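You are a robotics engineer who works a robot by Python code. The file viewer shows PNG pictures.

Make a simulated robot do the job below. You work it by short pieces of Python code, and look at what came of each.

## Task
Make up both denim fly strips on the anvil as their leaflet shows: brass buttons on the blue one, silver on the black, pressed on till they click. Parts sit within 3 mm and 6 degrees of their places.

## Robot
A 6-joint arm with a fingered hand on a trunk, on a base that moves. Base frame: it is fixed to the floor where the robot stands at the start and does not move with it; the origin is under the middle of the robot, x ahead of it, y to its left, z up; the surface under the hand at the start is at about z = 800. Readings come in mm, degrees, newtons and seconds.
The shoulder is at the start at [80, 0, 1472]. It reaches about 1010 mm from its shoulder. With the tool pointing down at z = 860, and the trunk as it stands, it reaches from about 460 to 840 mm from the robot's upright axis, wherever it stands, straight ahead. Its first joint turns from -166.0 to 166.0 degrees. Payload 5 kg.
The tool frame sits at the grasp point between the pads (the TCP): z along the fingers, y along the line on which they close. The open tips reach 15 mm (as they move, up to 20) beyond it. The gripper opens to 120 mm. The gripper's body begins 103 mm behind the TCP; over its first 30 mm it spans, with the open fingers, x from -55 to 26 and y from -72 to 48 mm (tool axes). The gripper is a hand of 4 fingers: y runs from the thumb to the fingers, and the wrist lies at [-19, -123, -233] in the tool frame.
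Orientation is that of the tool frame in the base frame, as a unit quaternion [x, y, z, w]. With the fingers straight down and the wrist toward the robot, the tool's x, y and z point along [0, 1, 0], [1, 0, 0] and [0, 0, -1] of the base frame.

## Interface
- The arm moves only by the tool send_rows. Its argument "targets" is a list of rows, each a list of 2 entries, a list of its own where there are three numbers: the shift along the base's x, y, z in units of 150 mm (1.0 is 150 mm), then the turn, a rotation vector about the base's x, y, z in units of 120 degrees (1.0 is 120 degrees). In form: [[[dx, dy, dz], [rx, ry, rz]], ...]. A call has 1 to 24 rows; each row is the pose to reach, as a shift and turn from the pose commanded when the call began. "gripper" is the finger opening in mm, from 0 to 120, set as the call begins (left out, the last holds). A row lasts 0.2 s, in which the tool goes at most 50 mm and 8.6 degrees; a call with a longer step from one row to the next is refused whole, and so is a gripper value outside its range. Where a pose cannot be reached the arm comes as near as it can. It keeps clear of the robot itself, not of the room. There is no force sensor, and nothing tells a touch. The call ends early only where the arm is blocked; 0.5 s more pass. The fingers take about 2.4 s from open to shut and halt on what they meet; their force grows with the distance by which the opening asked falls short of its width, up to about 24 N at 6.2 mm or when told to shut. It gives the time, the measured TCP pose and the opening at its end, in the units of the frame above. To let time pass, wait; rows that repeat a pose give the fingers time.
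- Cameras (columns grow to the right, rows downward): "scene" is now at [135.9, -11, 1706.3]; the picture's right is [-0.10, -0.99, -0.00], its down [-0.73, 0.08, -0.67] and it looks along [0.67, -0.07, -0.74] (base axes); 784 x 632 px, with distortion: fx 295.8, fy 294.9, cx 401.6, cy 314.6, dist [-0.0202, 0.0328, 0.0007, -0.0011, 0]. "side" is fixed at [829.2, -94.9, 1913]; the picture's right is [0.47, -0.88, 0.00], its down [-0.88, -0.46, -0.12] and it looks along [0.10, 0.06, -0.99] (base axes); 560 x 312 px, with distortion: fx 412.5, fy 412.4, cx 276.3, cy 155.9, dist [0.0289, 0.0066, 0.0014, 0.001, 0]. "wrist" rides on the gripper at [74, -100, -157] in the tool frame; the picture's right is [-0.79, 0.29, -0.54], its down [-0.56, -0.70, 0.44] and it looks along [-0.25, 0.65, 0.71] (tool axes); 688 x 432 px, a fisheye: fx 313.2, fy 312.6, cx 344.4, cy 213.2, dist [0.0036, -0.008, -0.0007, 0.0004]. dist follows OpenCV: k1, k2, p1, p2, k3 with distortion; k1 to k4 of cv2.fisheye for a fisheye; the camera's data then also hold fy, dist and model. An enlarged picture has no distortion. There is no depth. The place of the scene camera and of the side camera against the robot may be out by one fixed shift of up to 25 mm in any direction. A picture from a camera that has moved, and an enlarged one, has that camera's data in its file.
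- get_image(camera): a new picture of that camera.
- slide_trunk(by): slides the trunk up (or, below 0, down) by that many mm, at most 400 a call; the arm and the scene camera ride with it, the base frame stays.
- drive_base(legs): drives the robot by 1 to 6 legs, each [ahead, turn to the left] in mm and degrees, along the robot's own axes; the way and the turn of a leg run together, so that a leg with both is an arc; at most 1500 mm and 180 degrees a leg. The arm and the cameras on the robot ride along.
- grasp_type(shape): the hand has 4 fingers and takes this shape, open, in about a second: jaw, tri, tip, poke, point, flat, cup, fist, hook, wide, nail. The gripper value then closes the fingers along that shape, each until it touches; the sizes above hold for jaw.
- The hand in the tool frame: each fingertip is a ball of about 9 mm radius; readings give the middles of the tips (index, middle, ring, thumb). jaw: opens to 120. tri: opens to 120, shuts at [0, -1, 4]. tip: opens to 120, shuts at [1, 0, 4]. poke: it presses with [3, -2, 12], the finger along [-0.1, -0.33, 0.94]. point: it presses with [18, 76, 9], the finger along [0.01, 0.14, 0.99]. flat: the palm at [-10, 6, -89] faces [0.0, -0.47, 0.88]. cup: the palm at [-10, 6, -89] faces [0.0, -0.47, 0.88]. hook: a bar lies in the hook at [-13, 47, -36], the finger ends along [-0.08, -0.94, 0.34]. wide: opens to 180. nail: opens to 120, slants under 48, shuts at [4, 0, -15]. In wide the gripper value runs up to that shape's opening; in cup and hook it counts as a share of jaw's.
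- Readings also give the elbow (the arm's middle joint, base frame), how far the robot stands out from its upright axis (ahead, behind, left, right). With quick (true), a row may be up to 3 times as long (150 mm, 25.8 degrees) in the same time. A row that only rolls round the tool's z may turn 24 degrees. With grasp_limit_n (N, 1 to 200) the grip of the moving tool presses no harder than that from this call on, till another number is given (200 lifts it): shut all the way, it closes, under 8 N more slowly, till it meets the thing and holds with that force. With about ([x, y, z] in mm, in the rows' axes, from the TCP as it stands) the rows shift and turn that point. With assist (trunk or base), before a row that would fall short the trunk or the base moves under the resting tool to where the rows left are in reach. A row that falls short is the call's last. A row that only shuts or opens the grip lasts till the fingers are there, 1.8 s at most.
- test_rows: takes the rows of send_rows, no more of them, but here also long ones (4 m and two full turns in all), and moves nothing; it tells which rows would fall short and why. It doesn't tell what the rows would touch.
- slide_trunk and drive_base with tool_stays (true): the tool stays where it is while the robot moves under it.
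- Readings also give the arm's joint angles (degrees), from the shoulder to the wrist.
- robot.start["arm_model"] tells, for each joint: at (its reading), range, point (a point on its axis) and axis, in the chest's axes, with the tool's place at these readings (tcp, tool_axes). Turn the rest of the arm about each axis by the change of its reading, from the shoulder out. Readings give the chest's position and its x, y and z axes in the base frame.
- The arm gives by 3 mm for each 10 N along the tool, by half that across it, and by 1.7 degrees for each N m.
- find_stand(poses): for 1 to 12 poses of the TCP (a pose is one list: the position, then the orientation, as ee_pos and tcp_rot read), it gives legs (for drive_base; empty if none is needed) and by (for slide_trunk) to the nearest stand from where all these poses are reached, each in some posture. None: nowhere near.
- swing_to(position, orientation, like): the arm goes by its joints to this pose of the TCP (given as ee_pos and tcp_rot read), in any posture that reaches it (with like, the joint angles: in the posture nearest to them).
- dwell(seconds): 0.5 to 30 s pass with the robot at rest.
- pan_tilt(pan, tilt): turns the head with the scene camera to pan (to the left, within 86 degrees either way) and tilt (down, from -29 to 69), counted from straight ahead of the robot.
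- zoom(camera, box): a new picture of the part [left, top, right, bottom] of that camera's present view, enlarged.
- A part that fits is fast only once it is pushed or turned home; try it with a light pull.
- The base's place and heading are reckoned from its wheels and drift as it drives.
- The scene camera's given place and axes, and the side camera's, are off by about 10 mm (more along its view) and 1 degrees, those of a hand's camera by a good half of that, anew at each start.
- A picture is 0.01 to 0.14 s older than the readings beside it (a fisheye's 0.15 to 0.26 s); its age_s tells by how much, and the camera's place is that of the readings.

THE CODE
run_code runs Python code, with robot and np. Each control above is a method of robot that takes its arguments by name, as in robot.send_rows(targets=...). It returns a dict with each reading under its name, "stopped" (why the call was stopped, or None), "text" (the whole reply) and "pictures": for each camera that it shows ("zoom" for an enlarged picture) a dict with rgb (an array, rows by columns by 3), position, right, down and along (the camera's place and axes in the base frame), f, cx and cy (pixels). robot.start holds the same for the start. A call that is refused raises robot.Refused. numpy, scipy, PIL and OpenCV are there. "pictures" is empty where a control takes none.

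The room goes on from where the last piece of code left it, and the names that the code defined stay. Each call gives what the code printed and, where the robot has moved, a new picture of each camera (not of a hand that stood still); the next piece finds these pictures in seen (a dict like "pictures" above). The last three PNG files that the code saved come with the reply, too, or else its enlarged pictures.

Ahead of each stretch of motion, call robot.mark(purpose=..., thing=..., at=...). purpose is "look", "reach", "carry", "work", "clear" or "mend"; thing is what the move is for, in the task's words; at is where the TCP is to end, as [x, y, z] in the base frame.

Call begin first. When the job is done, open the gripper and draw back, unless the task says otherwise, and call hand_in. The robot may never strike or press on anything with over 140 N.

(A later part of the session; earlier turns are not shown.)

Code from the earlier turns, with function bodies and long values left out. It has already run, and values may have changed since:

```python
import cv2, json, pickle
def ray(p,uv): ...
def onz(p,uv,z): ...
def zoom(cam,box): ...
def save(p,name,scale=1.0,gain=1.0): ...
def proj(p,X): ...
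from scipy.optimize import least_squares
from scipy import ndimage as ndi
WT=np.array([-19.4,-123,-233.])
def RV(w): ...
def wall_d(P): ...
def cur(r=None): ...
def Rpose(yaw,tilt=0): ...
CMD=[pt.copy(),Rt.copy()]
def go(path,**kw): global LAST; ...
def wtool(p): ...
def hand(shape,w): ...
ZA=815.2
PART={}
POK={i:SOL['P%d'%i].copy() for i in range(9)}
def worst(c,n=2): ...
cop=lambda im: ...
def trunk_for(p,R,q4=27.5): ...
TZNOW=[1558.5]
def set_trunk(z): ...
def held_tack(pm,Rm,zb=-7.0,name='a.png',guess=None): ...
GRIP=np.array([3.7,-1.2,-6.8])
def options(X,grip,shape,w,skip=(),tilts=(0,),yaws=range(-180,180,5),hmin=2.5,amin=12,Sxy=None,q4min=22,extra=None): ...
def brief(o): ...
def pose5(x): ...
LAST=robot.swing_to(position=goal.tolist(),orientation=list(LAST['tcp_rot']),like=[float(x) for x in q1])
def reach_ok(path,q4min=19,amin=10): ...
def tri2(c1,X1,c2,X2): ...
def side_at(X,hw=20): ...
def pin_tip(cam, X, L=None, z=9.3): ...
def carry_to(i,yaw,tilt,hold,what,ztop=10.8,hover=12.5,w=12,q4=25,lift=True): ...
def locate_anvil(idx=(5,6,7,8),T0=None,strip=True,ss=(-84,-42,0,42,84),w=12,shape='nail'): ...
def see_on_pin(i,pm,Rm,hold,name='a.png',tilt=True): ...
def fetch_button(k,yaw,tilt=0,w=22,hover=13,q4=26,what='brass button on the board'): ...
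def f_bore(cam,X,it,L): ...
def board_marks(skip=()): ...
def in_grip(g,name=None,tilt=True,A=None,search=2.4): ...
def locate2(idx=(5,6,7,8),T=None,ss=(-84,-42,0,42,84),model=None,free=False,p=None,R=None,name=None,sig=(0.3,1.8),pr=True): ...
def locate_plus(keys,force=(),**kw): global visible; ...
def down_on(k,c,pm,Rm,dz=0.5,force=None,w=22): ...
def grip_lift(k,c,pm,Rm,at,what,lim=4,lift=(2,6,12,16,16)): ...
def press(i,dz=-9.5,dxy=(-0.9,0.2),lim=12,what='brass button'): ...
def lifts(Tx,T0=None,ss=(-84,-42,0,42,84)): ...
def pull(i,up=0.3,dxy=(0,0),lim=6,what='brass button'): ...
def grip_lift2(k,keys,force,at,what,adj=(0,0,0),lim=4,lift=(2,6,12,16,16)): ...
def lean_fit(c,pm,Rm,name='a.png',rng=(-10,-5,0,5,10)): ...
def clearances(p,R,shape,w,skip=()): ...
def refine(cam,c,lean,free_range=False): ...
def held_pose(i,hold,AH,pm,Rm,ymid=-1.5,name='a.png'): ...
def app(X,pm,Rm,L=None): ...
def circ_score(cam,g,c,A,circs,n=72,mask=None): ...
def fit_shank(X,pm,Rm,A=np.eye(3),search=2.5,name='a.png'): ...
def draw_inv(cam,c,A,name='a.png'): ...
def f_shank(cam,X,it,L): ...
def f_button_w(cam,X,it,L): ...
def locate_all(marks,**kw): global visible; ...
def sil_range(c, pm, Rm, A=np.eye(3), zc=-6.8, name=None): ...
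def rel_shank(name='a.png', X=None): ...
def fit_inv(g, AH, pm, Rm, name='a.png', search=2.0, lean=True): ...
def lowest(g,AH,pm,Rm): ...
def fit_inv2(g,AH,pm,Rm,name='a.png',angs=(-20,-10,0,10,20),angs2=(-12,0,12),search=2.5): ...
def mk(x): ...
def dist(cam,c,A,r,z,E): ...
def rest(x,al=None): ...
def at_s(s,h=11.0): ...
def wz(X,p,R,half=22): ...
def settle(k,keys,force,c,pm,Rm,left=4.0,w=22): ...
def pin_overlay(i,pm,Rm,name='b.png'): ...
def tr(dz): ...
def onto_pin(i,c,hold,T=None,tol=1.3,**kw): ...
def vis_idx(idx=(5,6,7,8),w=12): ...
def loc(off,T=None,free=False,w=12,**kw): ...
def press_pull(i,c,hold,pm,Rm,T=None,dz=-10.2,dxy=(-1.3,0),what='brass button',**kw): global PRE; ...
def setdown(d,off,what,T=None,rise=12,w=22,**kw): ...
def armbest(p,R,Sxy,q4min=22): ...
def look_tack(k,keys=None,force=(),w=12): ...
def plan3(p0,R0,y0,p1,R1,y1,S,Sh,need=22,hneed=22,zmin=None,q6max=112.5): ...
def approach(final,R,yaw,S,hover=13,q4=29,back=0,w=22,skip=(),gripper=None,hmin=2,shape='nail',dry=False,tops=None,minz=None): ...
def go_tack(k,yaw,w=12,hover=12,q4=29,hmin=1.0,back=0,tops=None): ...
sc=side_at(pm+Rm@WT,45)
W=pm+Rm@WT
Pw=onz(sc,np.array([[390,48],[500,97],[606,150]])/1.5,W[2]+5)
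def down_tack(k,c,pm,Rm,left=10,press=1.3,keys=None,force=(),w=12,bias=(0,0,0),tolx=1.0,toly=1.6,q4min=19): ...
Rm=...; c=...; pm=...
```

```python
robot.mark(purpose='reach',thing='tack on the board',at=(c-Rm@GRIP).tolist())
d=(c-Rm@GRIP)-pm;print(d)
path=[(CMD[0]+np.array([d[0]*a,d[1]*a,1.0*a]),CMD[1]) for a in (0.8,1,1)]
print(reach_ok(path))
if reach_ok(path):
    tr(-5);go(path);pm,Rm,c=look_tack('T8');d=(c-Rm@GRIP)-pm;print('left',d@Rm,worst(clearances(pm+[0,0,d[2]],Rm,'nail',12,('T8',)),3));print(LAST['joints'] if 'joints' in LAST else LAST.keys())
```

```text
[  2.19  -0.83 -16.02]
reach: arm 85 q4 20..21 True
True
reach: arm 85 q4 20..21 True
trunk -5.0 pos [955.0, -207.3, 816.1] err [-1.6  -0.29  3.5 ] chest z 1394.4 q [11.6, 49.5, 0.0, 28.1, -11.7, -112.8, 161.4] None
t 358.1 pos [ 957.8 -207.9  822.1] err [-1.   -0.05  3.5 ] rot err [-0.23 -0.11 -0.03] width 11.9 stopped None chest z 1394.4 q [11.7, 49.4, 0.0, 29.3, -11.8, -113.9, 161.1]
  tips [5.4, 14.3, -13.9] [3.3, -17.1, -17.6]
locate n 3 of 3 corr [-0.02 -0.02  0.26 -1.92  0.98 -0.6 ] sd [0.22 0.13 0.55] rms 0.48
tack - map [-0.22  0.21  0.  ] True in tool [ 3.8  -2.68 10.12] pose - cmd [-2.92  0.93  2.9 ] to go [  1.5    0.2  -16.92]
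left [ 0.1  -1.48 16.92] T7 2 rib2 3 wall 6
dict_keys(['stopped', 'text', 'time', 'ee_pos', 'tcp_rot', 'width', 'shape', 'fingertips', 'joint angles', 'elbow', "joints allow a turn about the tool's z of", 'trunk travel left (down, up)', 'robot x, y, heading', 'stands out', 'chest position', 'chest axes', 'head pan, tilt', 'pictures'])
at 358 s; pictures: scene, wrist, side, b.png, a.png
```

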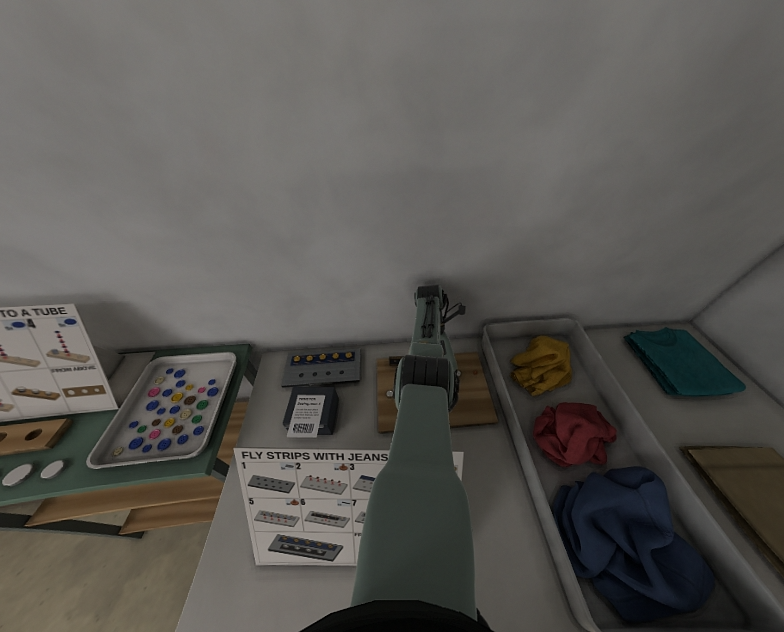

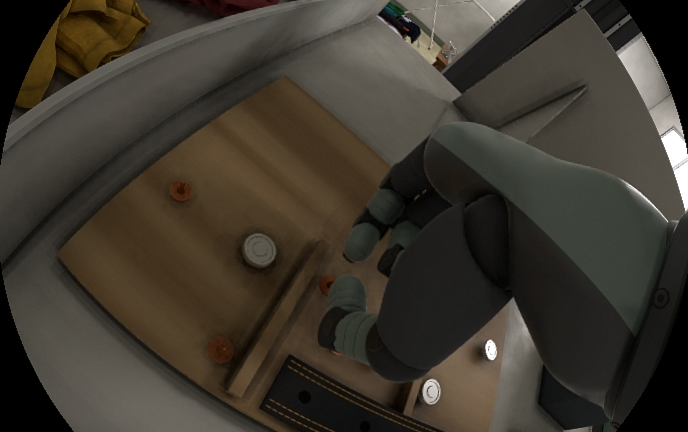

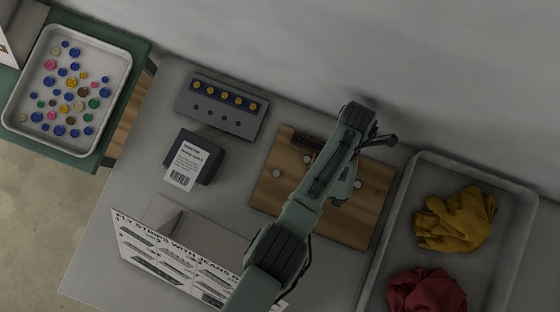

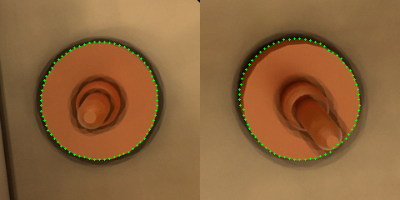

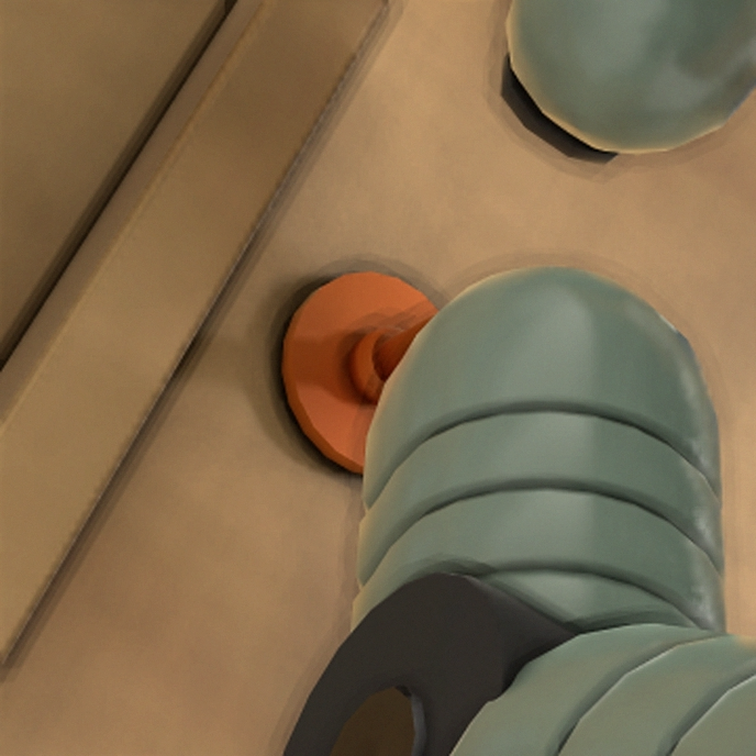

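```python
tr(d[2]-1.3);pm,Rm,c=look_tack('T8')
```

```text
trunk -18.2 pos [957.5, -207.6, 804.6] err [-1.3   0.25  4.2 ] chest z 1379.0 q [11.7, 49.6, 0.0, 28.9, -11.8, -113.7, 161.2] None
locate n 3 of 3 corr [ 0.03 -0.03  0.29 -1.11  0.62 -1.3 ] sd [0.25 0.15 0.52] rms 0.41
tack - map [-3.4  -5.52  0.  ] False in tool [ 8.47  2.27 -8.05] pose - cmd [-2.41  0.86  2.9 ] to go [-2.2  -5.47  1.28]
at 359 s; pictures: scene, wrist, side, b.png, a.png
```

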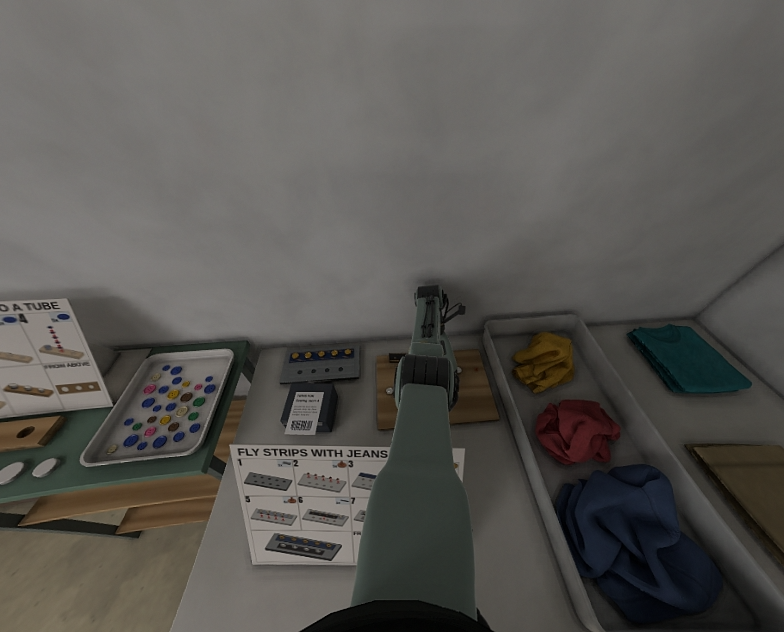

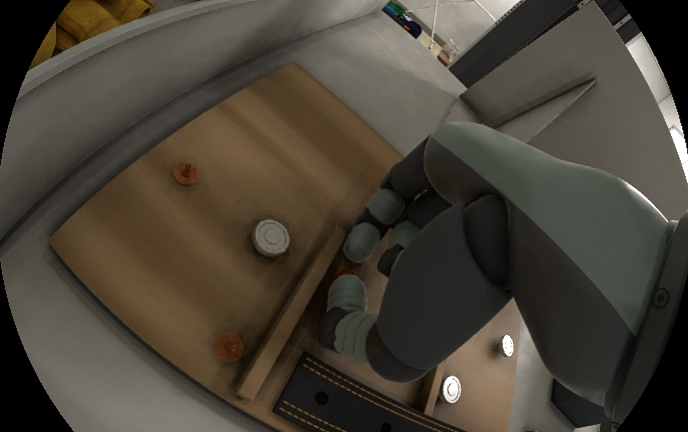

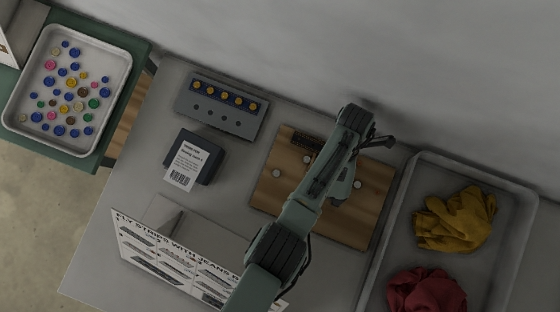

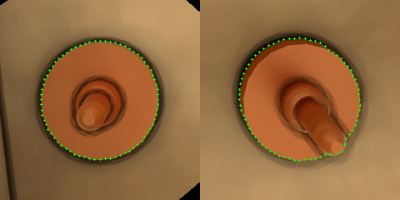

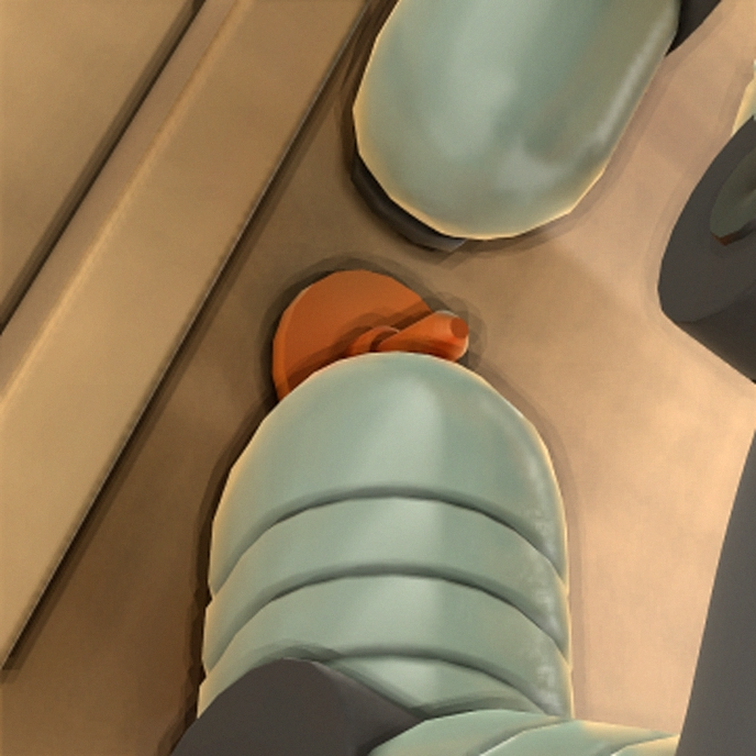

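```python
print(LAST['fingertips'],LAST['width'])
print((PART['T8']-pm)@Rm)
c=held_tack(pm,Rm,zb=((PART['T8']-pm)@Rm)[2]);print(c-PART['T8'])
```

```text
[[5.0, 14.5, -15.4], [-11.3, -5.4, -54.3], [-33.2, -7.9, -65.9], [3.3, -17.1, -17.6]] 12.3
[ 3.95 -2.38 -8.08]
held tack in tool [ 3.89 -2.4  -8.07] good 28 of 30
[ 0.    0.07 -0.  ]
at 359 s; pictures: a.png
```

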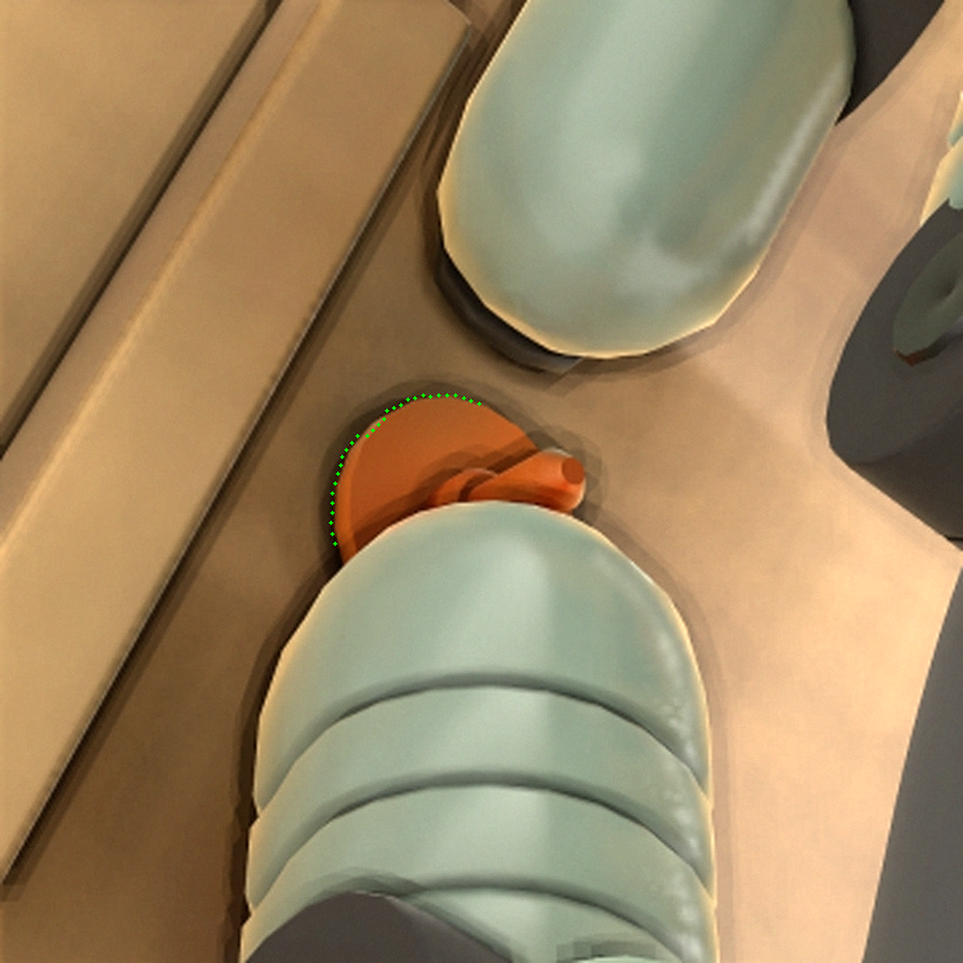

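```python
go([(CMD[0],CMD[1])],gripper=0,grasp_limit_n=5)
pm,Rm=locate_plus([q for q in PART if q!='T8'],shape='nail',w=12,nmax=10)
c=held_tack(pm,Rm,zb=-8.0)
```

```text
t 360.2 pos [ 957.6 -207.5  805.1] err [-1.2   0.35  4.7 ] rot err [-0.32 -0.04 -0.1 ] width 5.6 stopped None chest z 1379.0 q [11.7, 49.5, 0.0, 29.2, -11.8, -113.8, 161.2]
  tips [5.3, 12.9, -13.5] [2.7, -14.0, -16.1]
locate n 3 of 3 corr [ 0.04 -0.03  0.29 -1.51  0.75 -1.64] sd [0.25 0.15 0.52] rms 0.38
held tack in tool [ 5.02 -0.66 -7.99] good 28 of 30
at 360 s; pictures: scene, wrist, side, b.png, a.png
```

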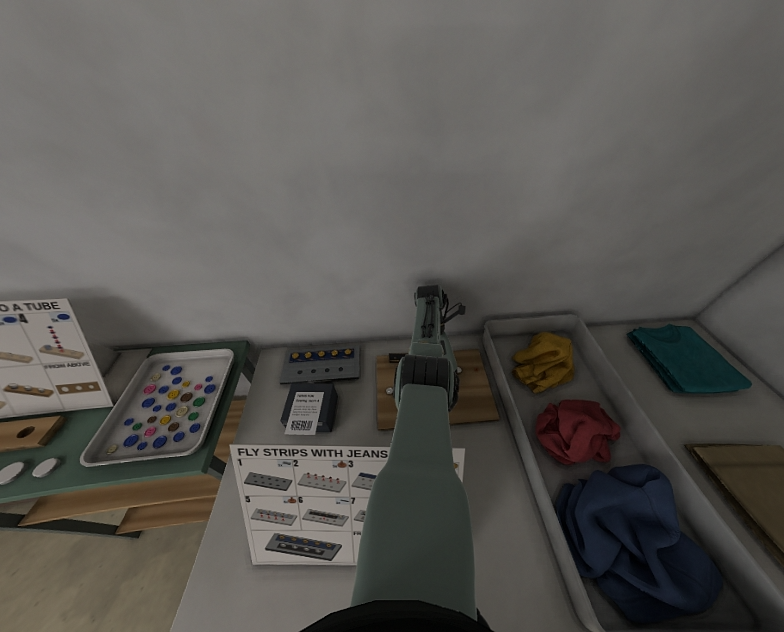

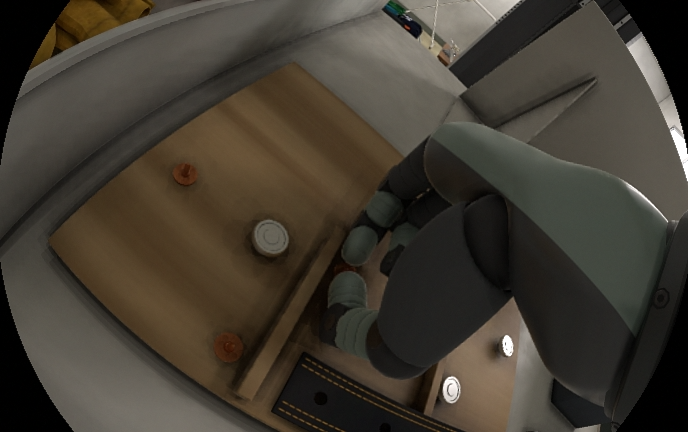

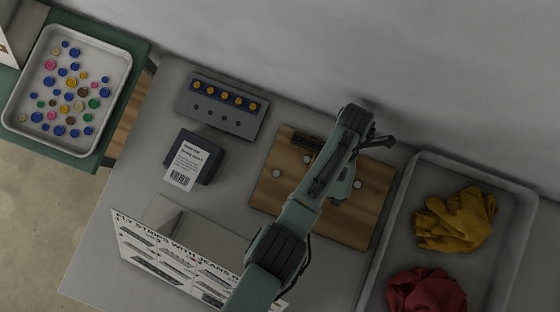

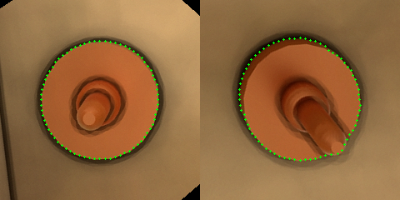

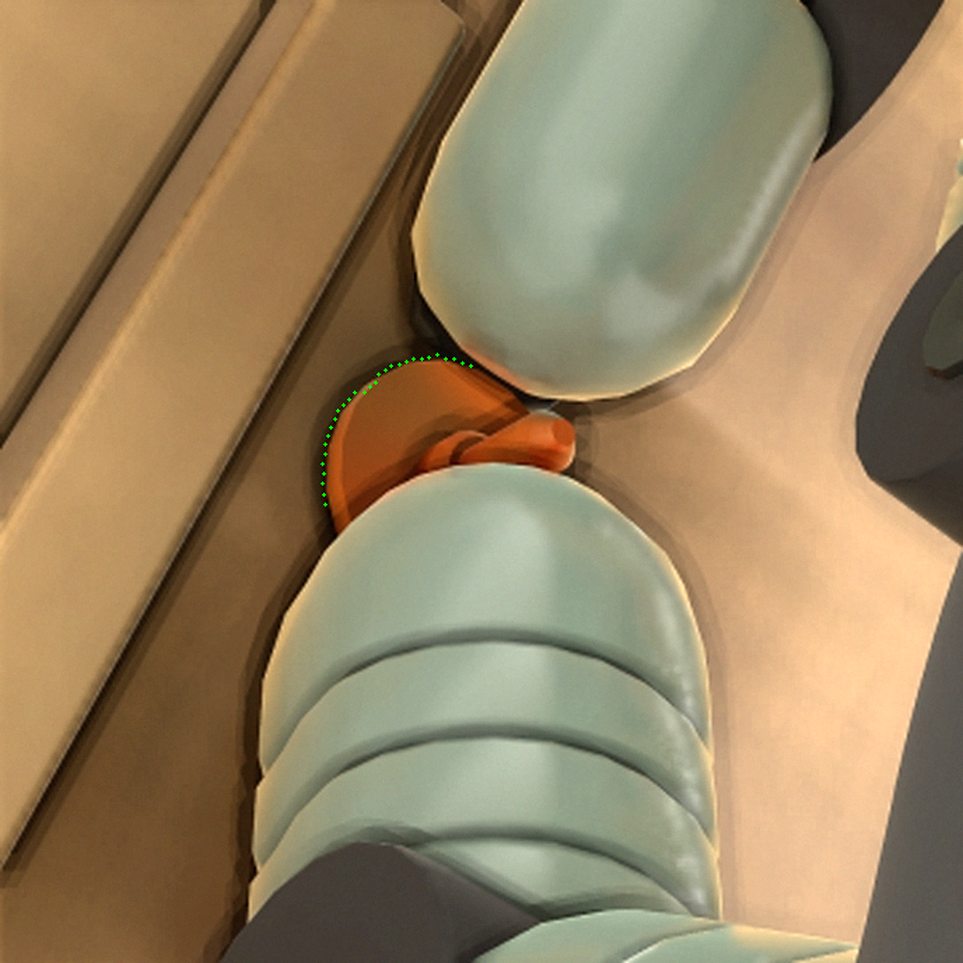

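```python
HOLD=np.array([5.0,-0.66,-7.8]);PART.pop('T8')
for i in (5,6,7,8): print(i,brief(options(POK[i]+[0,0,-0.8],HOLD,'nail',14,yaws=range(-110,-20,5),hmin=1)))
def go_pocket(i,yaw,hover=9,q4=30,dry=False,tops=None,hmin=1.0):
    R=Rpose(yaw,0);final=POK[i]-R@HOLD;final[2]=ZA-7
    if not dry: robot.mark(purpose='carry',thing='tack to its place on the anvil',at=final.tolist())
    return approach(final,R,yaw,hand('nail',6),hover=hover,q4=q4,w=6,hmin=hmin,dry=dry,tops=tops)
_=go_pocket(8,-70,dry=True,tops=(1420,1450,1490,1540))
```

```text
5 
   tilt 0: -40(P112 a14 z1484) -35(P19 a21 z1500) -30(P17 a15 z1508) -25(P15 a25 z1524)
6 
   tilt 0: -70(P229 a17 z1428) -65(P226 a18 z1444) -60(P223 a20 z1460) -55(P220 a24 z1476) -50(P217 a29 z1492) -45(P214 a20 z1500) -40(P211 a27 z1516) -35(P29 a22 z1524) -30(P27 a31 z1540) -25(P25 a29 z1548)
7 
   tilt 0: -85(wall26 a20 z1412) -80(box32 a20 z1428) -75(P333 a22 z1444) -70(P330 a25 z1460) -65(P327 a29 z1476) -60(P324 a33 z1492) -55(P321 a24 z1500) -50(P318 a30 z1516) -45(P315 a39 z1532) -40(P312 a32 z1540) -35(P310 a29 z1548) -30(P38 a31 z1558) -25(P35 a19 z1558)
8 
   tilt 0: -100(wall3 a20 z1388) -95(wall10 a32 z1412) -90(wall18 a31 z1428) -85(wall26 a32 z1444) -80(wall35 a35 z1460) -75(P432 a40 z1476) -70(P429 a27 z1484) -65(P426 a33 z1500) -60(P423 a39 z1516) -55(P420 a31 z1524) -50(P417 a40 z1540) -45(P414 a35 z1548) -40(P411 a35 z1558) -35(P49 a22 z1558) -30(P47 a12 z1558)
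plan3 pen 23 arm -55 hand 14 q4 23 q6 114
  trunk 1420 rows 17 arm -55 (0, 'wall', 3.4) mid 14 drop 0 False
plan3 pen 0 arm -27 hand 14 q4 23 q6 113
  trunk 1450 rows 15 arm -27 (0, 'wall', 4.0) mid 19 drop 0 False
plan3 pen 0 arm 23 hand 11 q4 23 q6 113
  trunk 1490 rows 15 arm 23 (0, 'wall', 4.8) mid 22 drop 0 True
hover arm [28. 31.] final P4 29 box 39 P3 40
at 360 s; pictures: none, as the robot has not moved
```

```python
R=Rpose(-72,0);final=POK[8]-R@HOLD;final[2]=ZA-7
robot.mark(purpose='carry',thing='tack to its place on the anvil',at=final.tolist())
zt=trunk_for(final+[0,0,9],R,31);print(zt)
tr(8);set_trunk(max(zt,1482))
p_,R_=cur();c=held_tack(p_,R_,zb=-7.8,name='a.png');print(LAST['width'],LAST['fingertips'])
```

```text
1483.5661284118546
trunk 8.0 pos [957.3, -207.0, 812.3] err [-1.5   0.85  3.9 ] chest z 1385.1 q [11.7, 49.6, 0.0, 28.9, -11.8, -113.7, 161.2] None
trunk 99.4 pos [956.9, -207.6, 911.1] err [-1.9   0.25  3.3 ] chest z 1484.6 q [11.7, 49.6, 0.0, 28.8, -11.7, -113.6, 161.2] None
held tack in tool [ 4.49 -0.9  -7.79] good 30 of 30
5.9 [[5.3, 12.9, -13.5], [-11.2, -3.3, -67.7], [-33.4, -6.3, -76.0], [3.8, -14.0, -15.4]]
at 363 s; pictures: scene, wrist, side, a.png
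```

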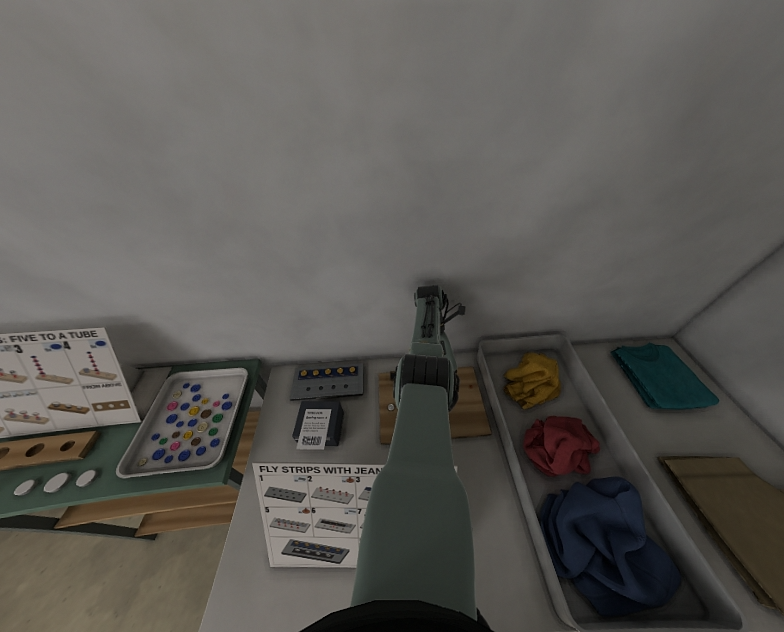

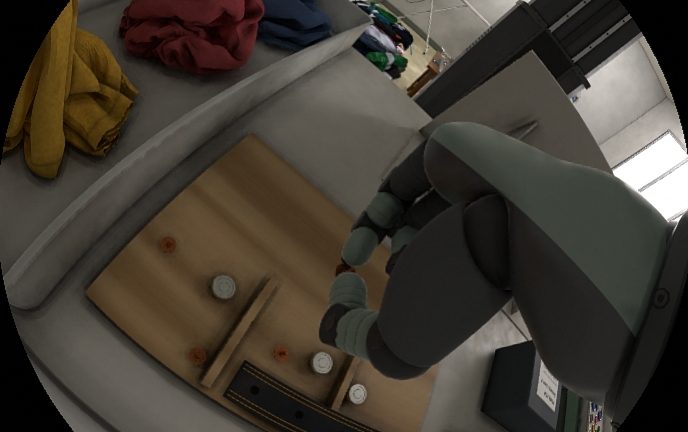

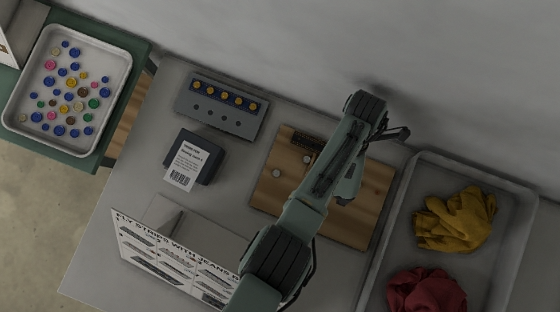

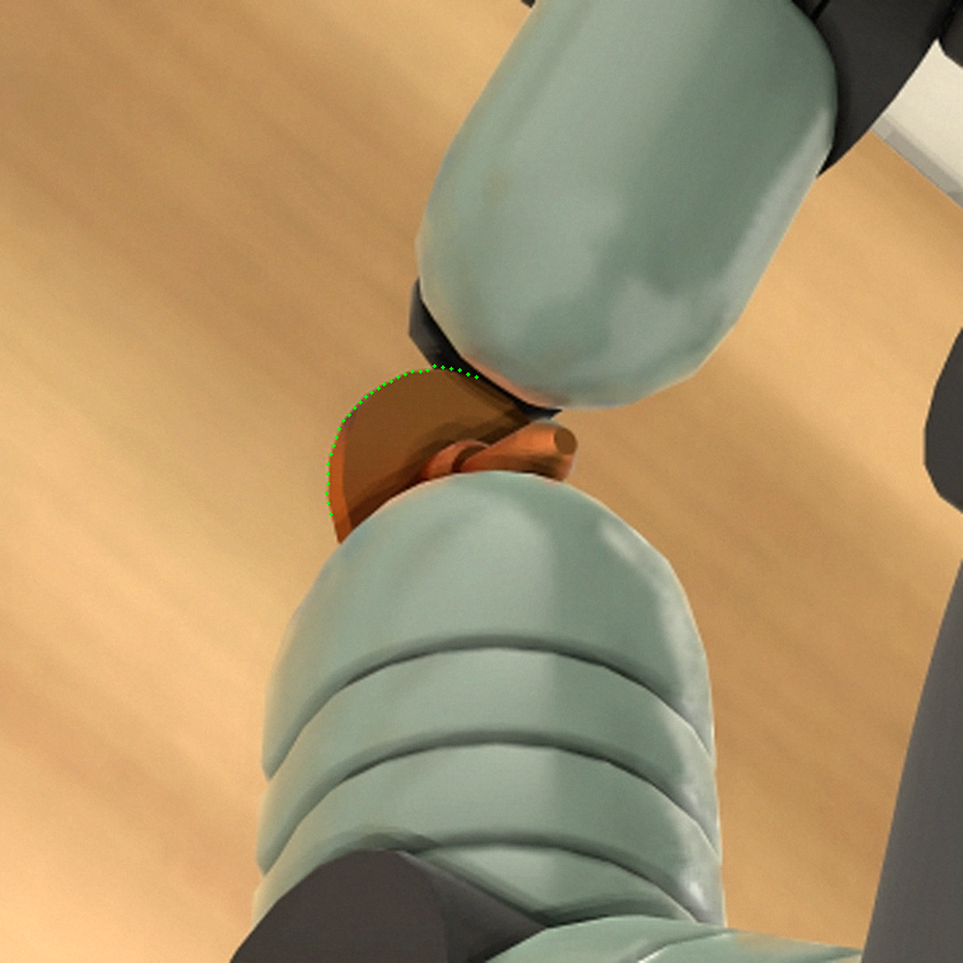

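```python
HOLD=np.array([4.6,-1.05,-7.5])
go_pocket(8,-72,hover=9,q4=31,tops=(TZNOW[0],))
pm,Rm,_=locate2(idx=vis_idx(w=6));c=held_tack(pm,Rm,-7.5);print('tcp',pm,'tack - pocket',c-POK[8],'pose-cmd',pm-CMD[0])
```

```text
plan3 pen 0 arm 24 hand 11 q4 26 q6 113
  trunk 1484 rows 15 arm 24 (0, 'wall', 4.5) mid 22 drop 0 True
hover arm [24. 32.] final P4 30 box 39 P3 39
(15, 25.4, [5, 9, 17, 24, 22, 22, 22, 22, 24, 26, 32, 40, 47, 49, 49], 39)
t 366.0 pos [967.  107.8 820.7] err [-1.85  2.48  3.5 ] rot err [-0.04 -0.47 -0.05] width 5.7 stopped None chest z 1484.7 q [-25.9, 38.9, 0.0, 33.7, -35.8, -85.1, 113.4]
  tips [5.4, 12.8, -14.1] [2.7, -14.9, -17.2]
rims [6, 7] dashes [33, 41, 33] corr [-0.04 -0.04  0.01 -0.88 -0.43 -0.27] sd [0.09 0.04 0.13] strip change [ 0.   -0.    0.26 -0.17 -0.65  0.  ] med 0.24
held tack in tool [ 4.9   0.13 -7.48] good 22 of 30
tcp [966.12 107.37 820.43] tack - pocket [-2.15  1.03 12.71] pose-cmd [-2.73  2.05  3.23]
at 366 s; pictures: scene, wrist, side, a.png
```

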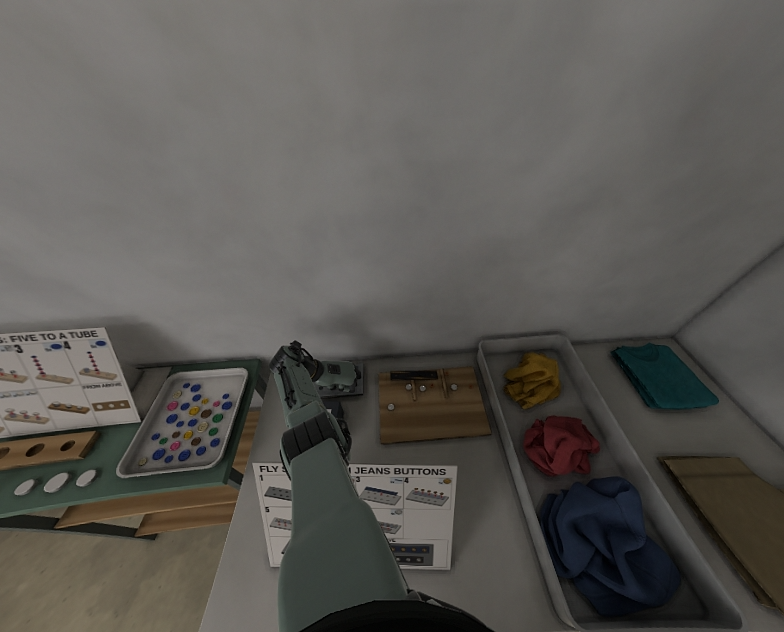

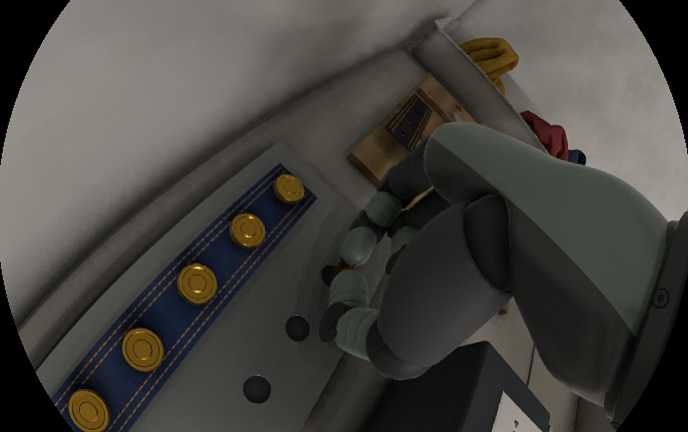

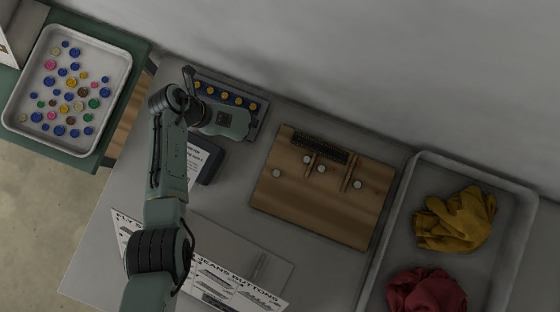

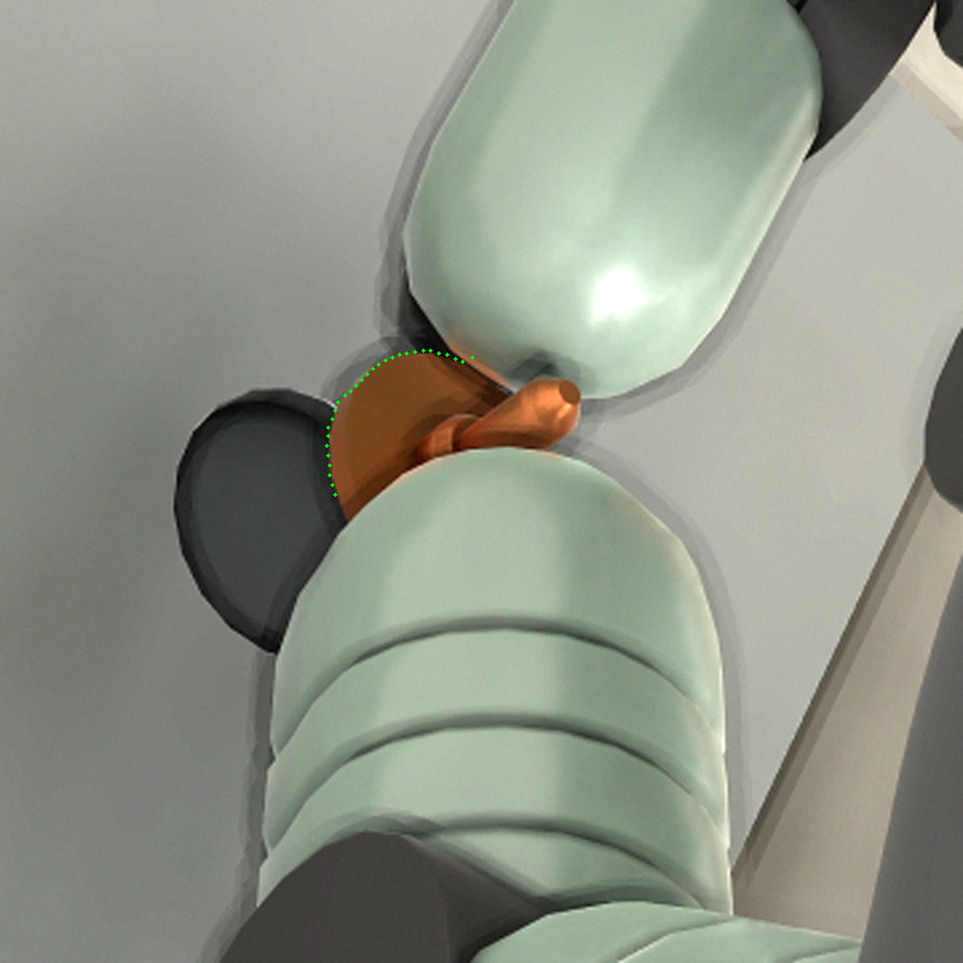

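```python
HW=zoom('wrist',[320,245,375,300]);w=wtool(HW);print(HW['rgb'].shape)
def ray1(cam,uv):
    d=ray(cam,np.array(uv,float));return d.reshape(-1,3)[0]
# pin length from the upright view
sc=963/HW['rgb'].shape[0]
c_up=np.array([4.49,-0.9,-7.79])
for h in (10,10.5,11,11.5,12): print(h,proj(w,c_up-[0,0,h])[0]*sc)
```

```text
(688, 688, 3)
10 [554.88 449.71]
10.5 [560.68 446.57]
11 [566.5  443.41]
11.5 [572.35 440.24]
12 [578.22 437.06]
at 366 s; pictures: 1673_zoom.png
```

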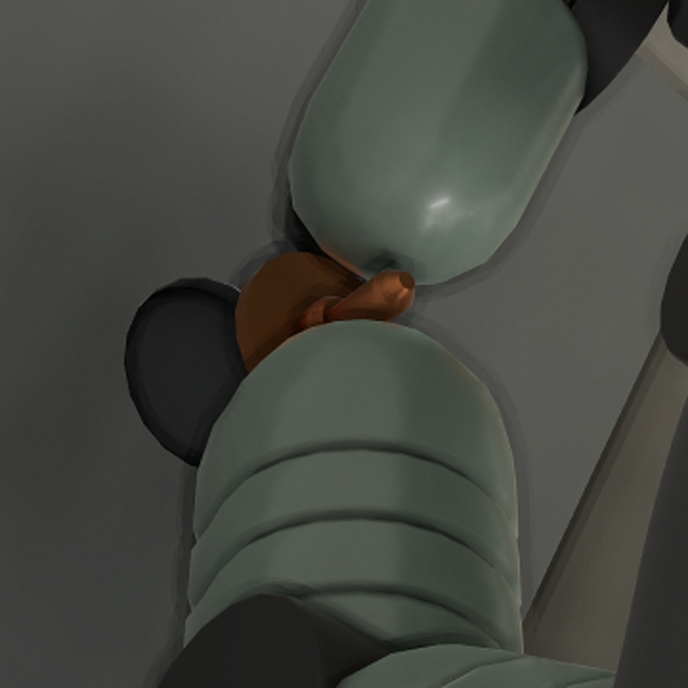

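```python
def tack_fit(tip=None,y0=-0.9,z0=-8.0,name='a.png',sy=0.4):
    HW=zoom('wrist',[320,245,375,300]);w=wtool(HW);pm_,Rm_=np.zeros(3),np.eye(3)
    x=np.array([4.8,y0,z0,0,0.]);th=np.radians(np.arange(0,360,3.))
    def ax(x): return RV([x[3],x[4],0])
    def outline(x):
        Rk=ax(x);return np.vstack([x[:3]+np.c_[7*np.cos(th),7*np.sin(th),-h+0*th]@Rk.T for h in (0,1.9)])
    # edge points of the copper colour
    g=ndi.gaussian_filter(cop(HW['rgb'].astype(float)),1.0);cc=proj(w,x[:3]-[0,0,1])[0];E=[]
    for a in np.radians(np.arange(150,285,4.)):
        rs=np.arange(45,135,0.25);uv=cc+np.outer(rs,[np.cos(a),np.sin(a)]);v=ndi.map_coordinates(g,[uv[:,1],uv[:,0]],order=1);dv=-np.gradient(v);j=dv.argmax()
        if 8<j<len(rs)-12 and v[max(j-30,0):j-6].mean()-v[j+8:j+30].mean()>10: E.append(uv[j])
    E=np.array(E)
    def res(x):
        H=cv2.convexHull(proj(w,outline(x)).astype(np.float32));r=[cv2.pointPolygonTest(H,(float(e[0]),float(e[1])),True)/1.5 for e in E]
        r+=[(x[1]-y0)/sy,(x[2]-z0)/1.5,x[3]/15,x[4]/10]
        if tip is not None: r+=list((proj(w,x[:3]+ax(x)@[0,0,-11.1])[0]-tip)/0.8)
        return np.array(r)
    f=least_squares(res,x,loss='cauchy',f_scale=2,diff_step=None,x_scale=[1,1,1,5,5],jac=lambda x:np.array([(res(x+e)-res(x-e))/(2*e.sum()) for e in np.diag([.03,.03,.03,.3,.3])]).T);x=f.x
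    im=np.clip(HW['rgb']*2.2,0,255).astype(np.uint8).copy()
    for q in E: cv2.circle(im,(int(q[0]),int(q[1])),1,(0,255,0),-1)
    cv2.polylines(im,[cv2.convexHull(proj(w,outline(x)).astype(np.float32)).astype(np.int32)],True,(255,255,0),1)
    q=proj(w,x[:3]+ax(x)@[0,0,-11.1])[0];cv2.circle(im,(int(q[0]),int(q[1])),9,(0,255,255),1);save(im[150:480,150:480],name,2.5)
    print('tack in tool',x[:3],'lean',x[3:],'n',len(E),'med',np.median(np.abs(f.fun[:len(E)]))*1.5);return x
x=tack_fit(tip=np.array([569,393])/1.4)
x=tack_fit(tip=np.array([569,393])/1.4,sy=3,name='b.png')
```

```text
tack in tool [ 4.91  0.1  -7.53] lean [ 9.81 -0.4 ] n 28 med 0.7266120104605489
tack in tool [ 4.38  1.   -6.21] lean [9.79 0.11] n 28 med 0.39068742101180187
at 366 s; pictures: a.png, b.png
```

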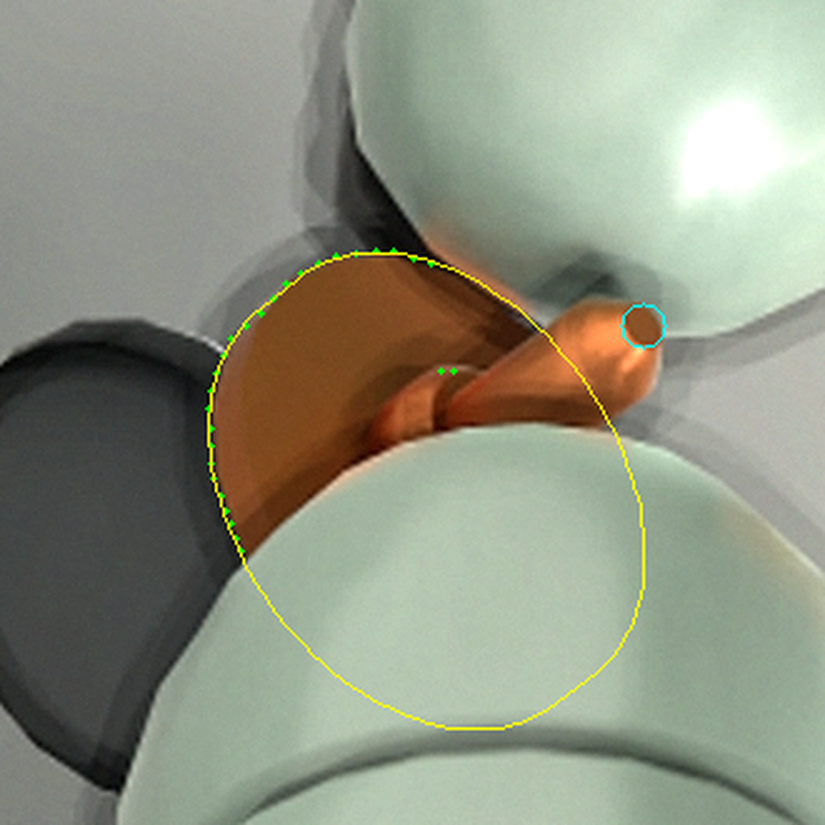

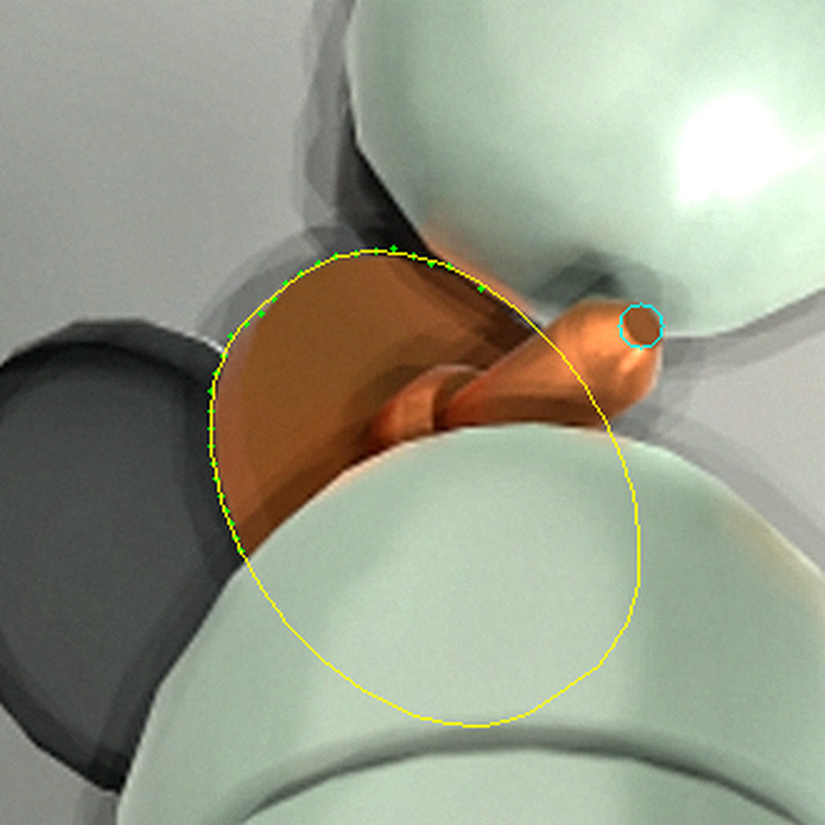

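```python
HOLD=np.array([5.15,-0.3,-8.1]);c=pm+Rm@HOLD;d=POK[8]-c;d[2]=(ZA-7+4.5)-pm[2];print(d)
path=[(CMD[0]+d*[a,a,b],CMD[1]) for a,b in ((0.8,0.4),(1,0.85),(1,1),(1,1))];assert reach_ok(path);go(path)
pm,Rm,_=locate2(idx=vis_idx(w=6));c1=held_tack(pm,Rm,-8.1);print('tcp',pm,'tack - pocket',c1-POK[8],pm+Rm@HOLD-POK[8],'pose-cmd',pm-CMD[0])
```

```text
[ 2.04 -1.52 -7.73]
reach: arm 29 q4 26..30 True
t 366.9 pos [969.  104.9 812.9] err [-1.9   1.1   3.43] rot err [-0.04 -0.47 -0.17] width 5.7 stopped None chest z 1484.9 q [-25.6, 40.5, 0.0, 29.1, -36.0, -82.6, 114.9]
  tips [5.4, 12.8, -14.1] [2.7, -14.9, -17.2]
rims [6, 7] dashes [36, 40, 33] corr [0.03 0.06 0.03 0.13 0.3  0.28] sd [0.09 0.04 0.12] strip change [ 0.   -0.    0.24 -0.16 -0.67  0.  ] med 0.23
held tack in tool [ 5.09 -0.05 -8.09] good 22 of 30
tcp [969.13 105.2  813.18] tack - pocket [ 1.   -0.94  6.06] [ 0.97 -0.68  6.07] pose-cmd [-1.77  1.39  3.72]
at 367 s; pictures: scene, wrist, side, a.png
```

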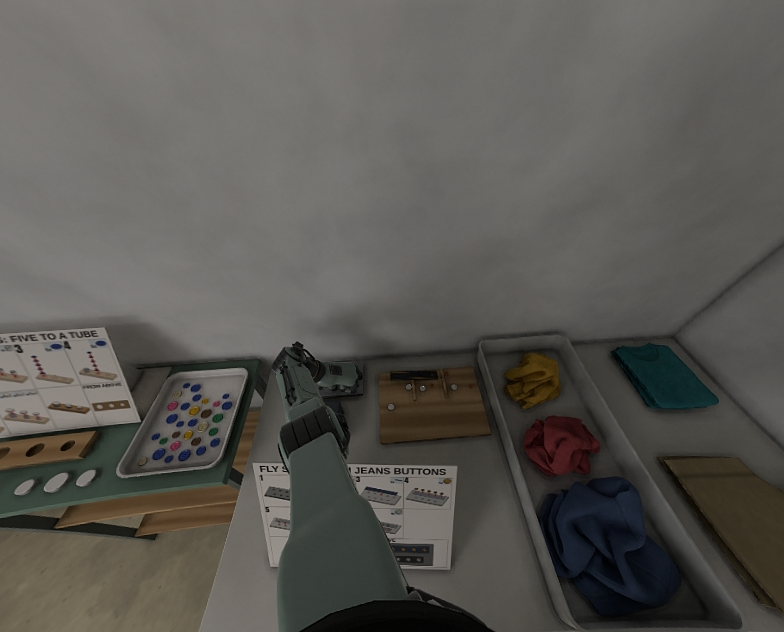

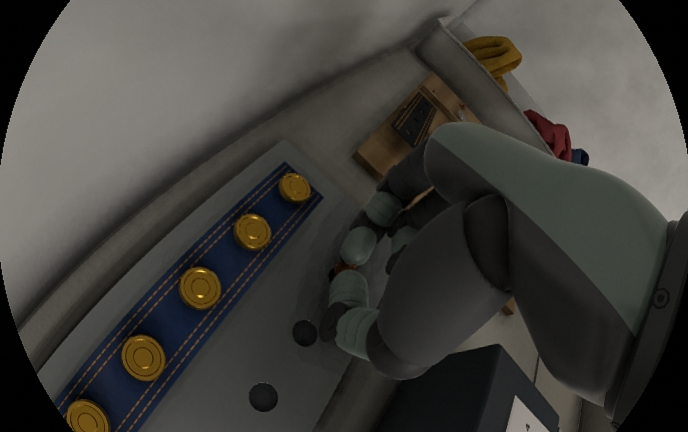

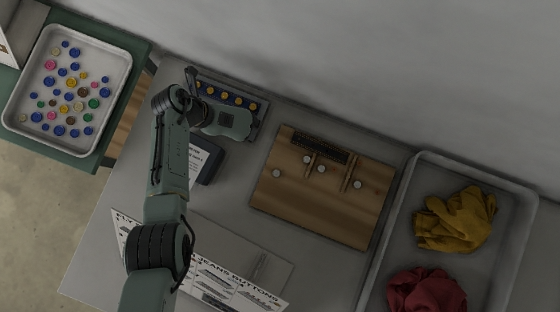

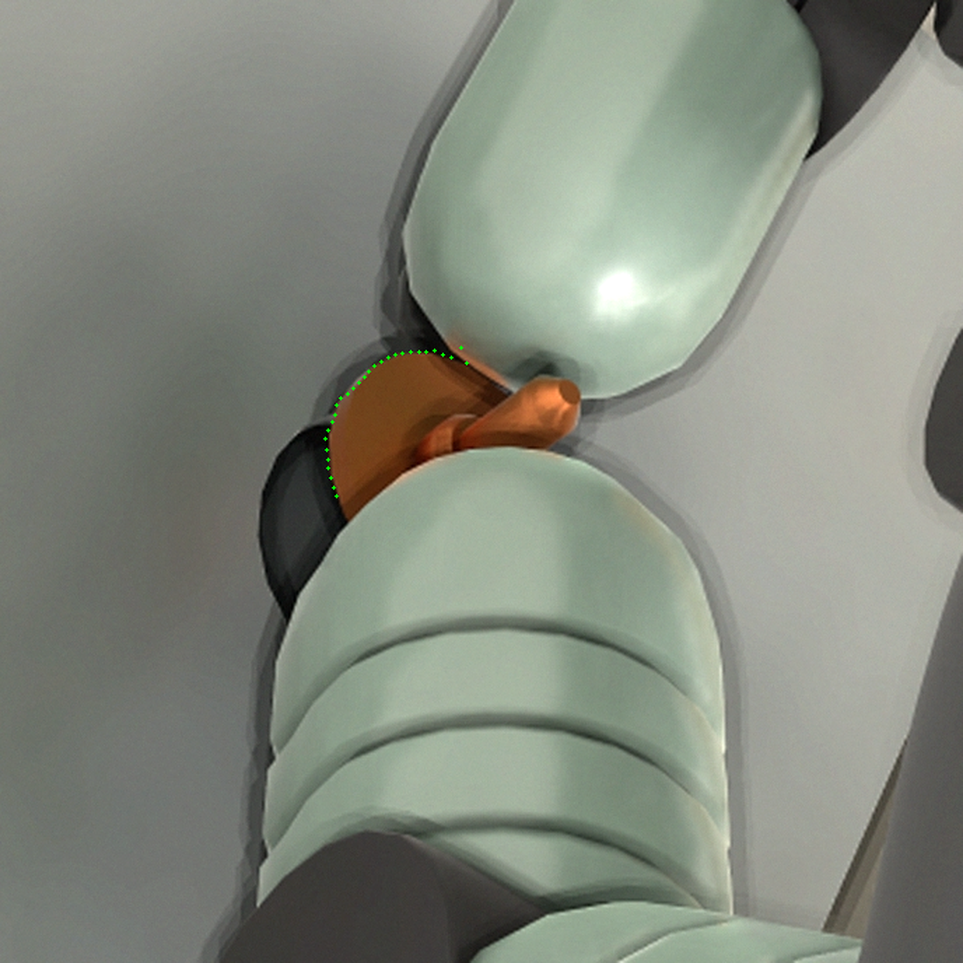

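```python
c=pm+Rm@HOLD;d=POK[8]-c;d[:2]*=0.85;d[2]=-3.0;print(d)
path=[(CMD[0]+d*[a,a,b],CMD[1]) for a,b in ((0.9,0.6),(1,1),(1,1))];assert reach_ok(path);go(path)
pm,Rm,_=locate2(idx=vis_idx(w=6));c1=held_tack(pm,Rm,-8.1);print('tcp',pm,'tack - pocket',c1-POK[8],pm+Rm@HOLD-POK[8],'pose-cmd',pm-CMD[0])
```

```text
[-0.83  0.58 -3.  ]
reach: arm 38 q4 23..24 True
t 367.6 pos [969.3 106.8 809. ] err [-0.77  2.42  2.53] rot err [-0.04 -0.47 -0.17] width 5.9 stopped None chest z 1484.9 q [-25.7, 41.3, 0.0, 27.0, -36.1, -81.6, 115.9]
  tips [4.9, 11.6, -13.5] [3.4, -14.0, -16.0]
rims [6, 7] dashes [36, 39, 31] corr [ 0.05  0.04 -0.02 -0.03 -1.06  1.97] sd [0.1  0.04 0.12] strip change [ 0.   -0.    0.19 -0.15 -0.65  0.  ] med 0.26
held tack in tool [ 4.83 -0.94 -8.1 ] good 29 of 30
tcp [969.27 105.74 810.97] tack - pocket [0.61 0.37 3.86] [ 1.12 -0.14  3.86] pose-cmd [-0.8   1.36  4.51]
at 368 s; pictures: scene, wrist, side, a.png
```

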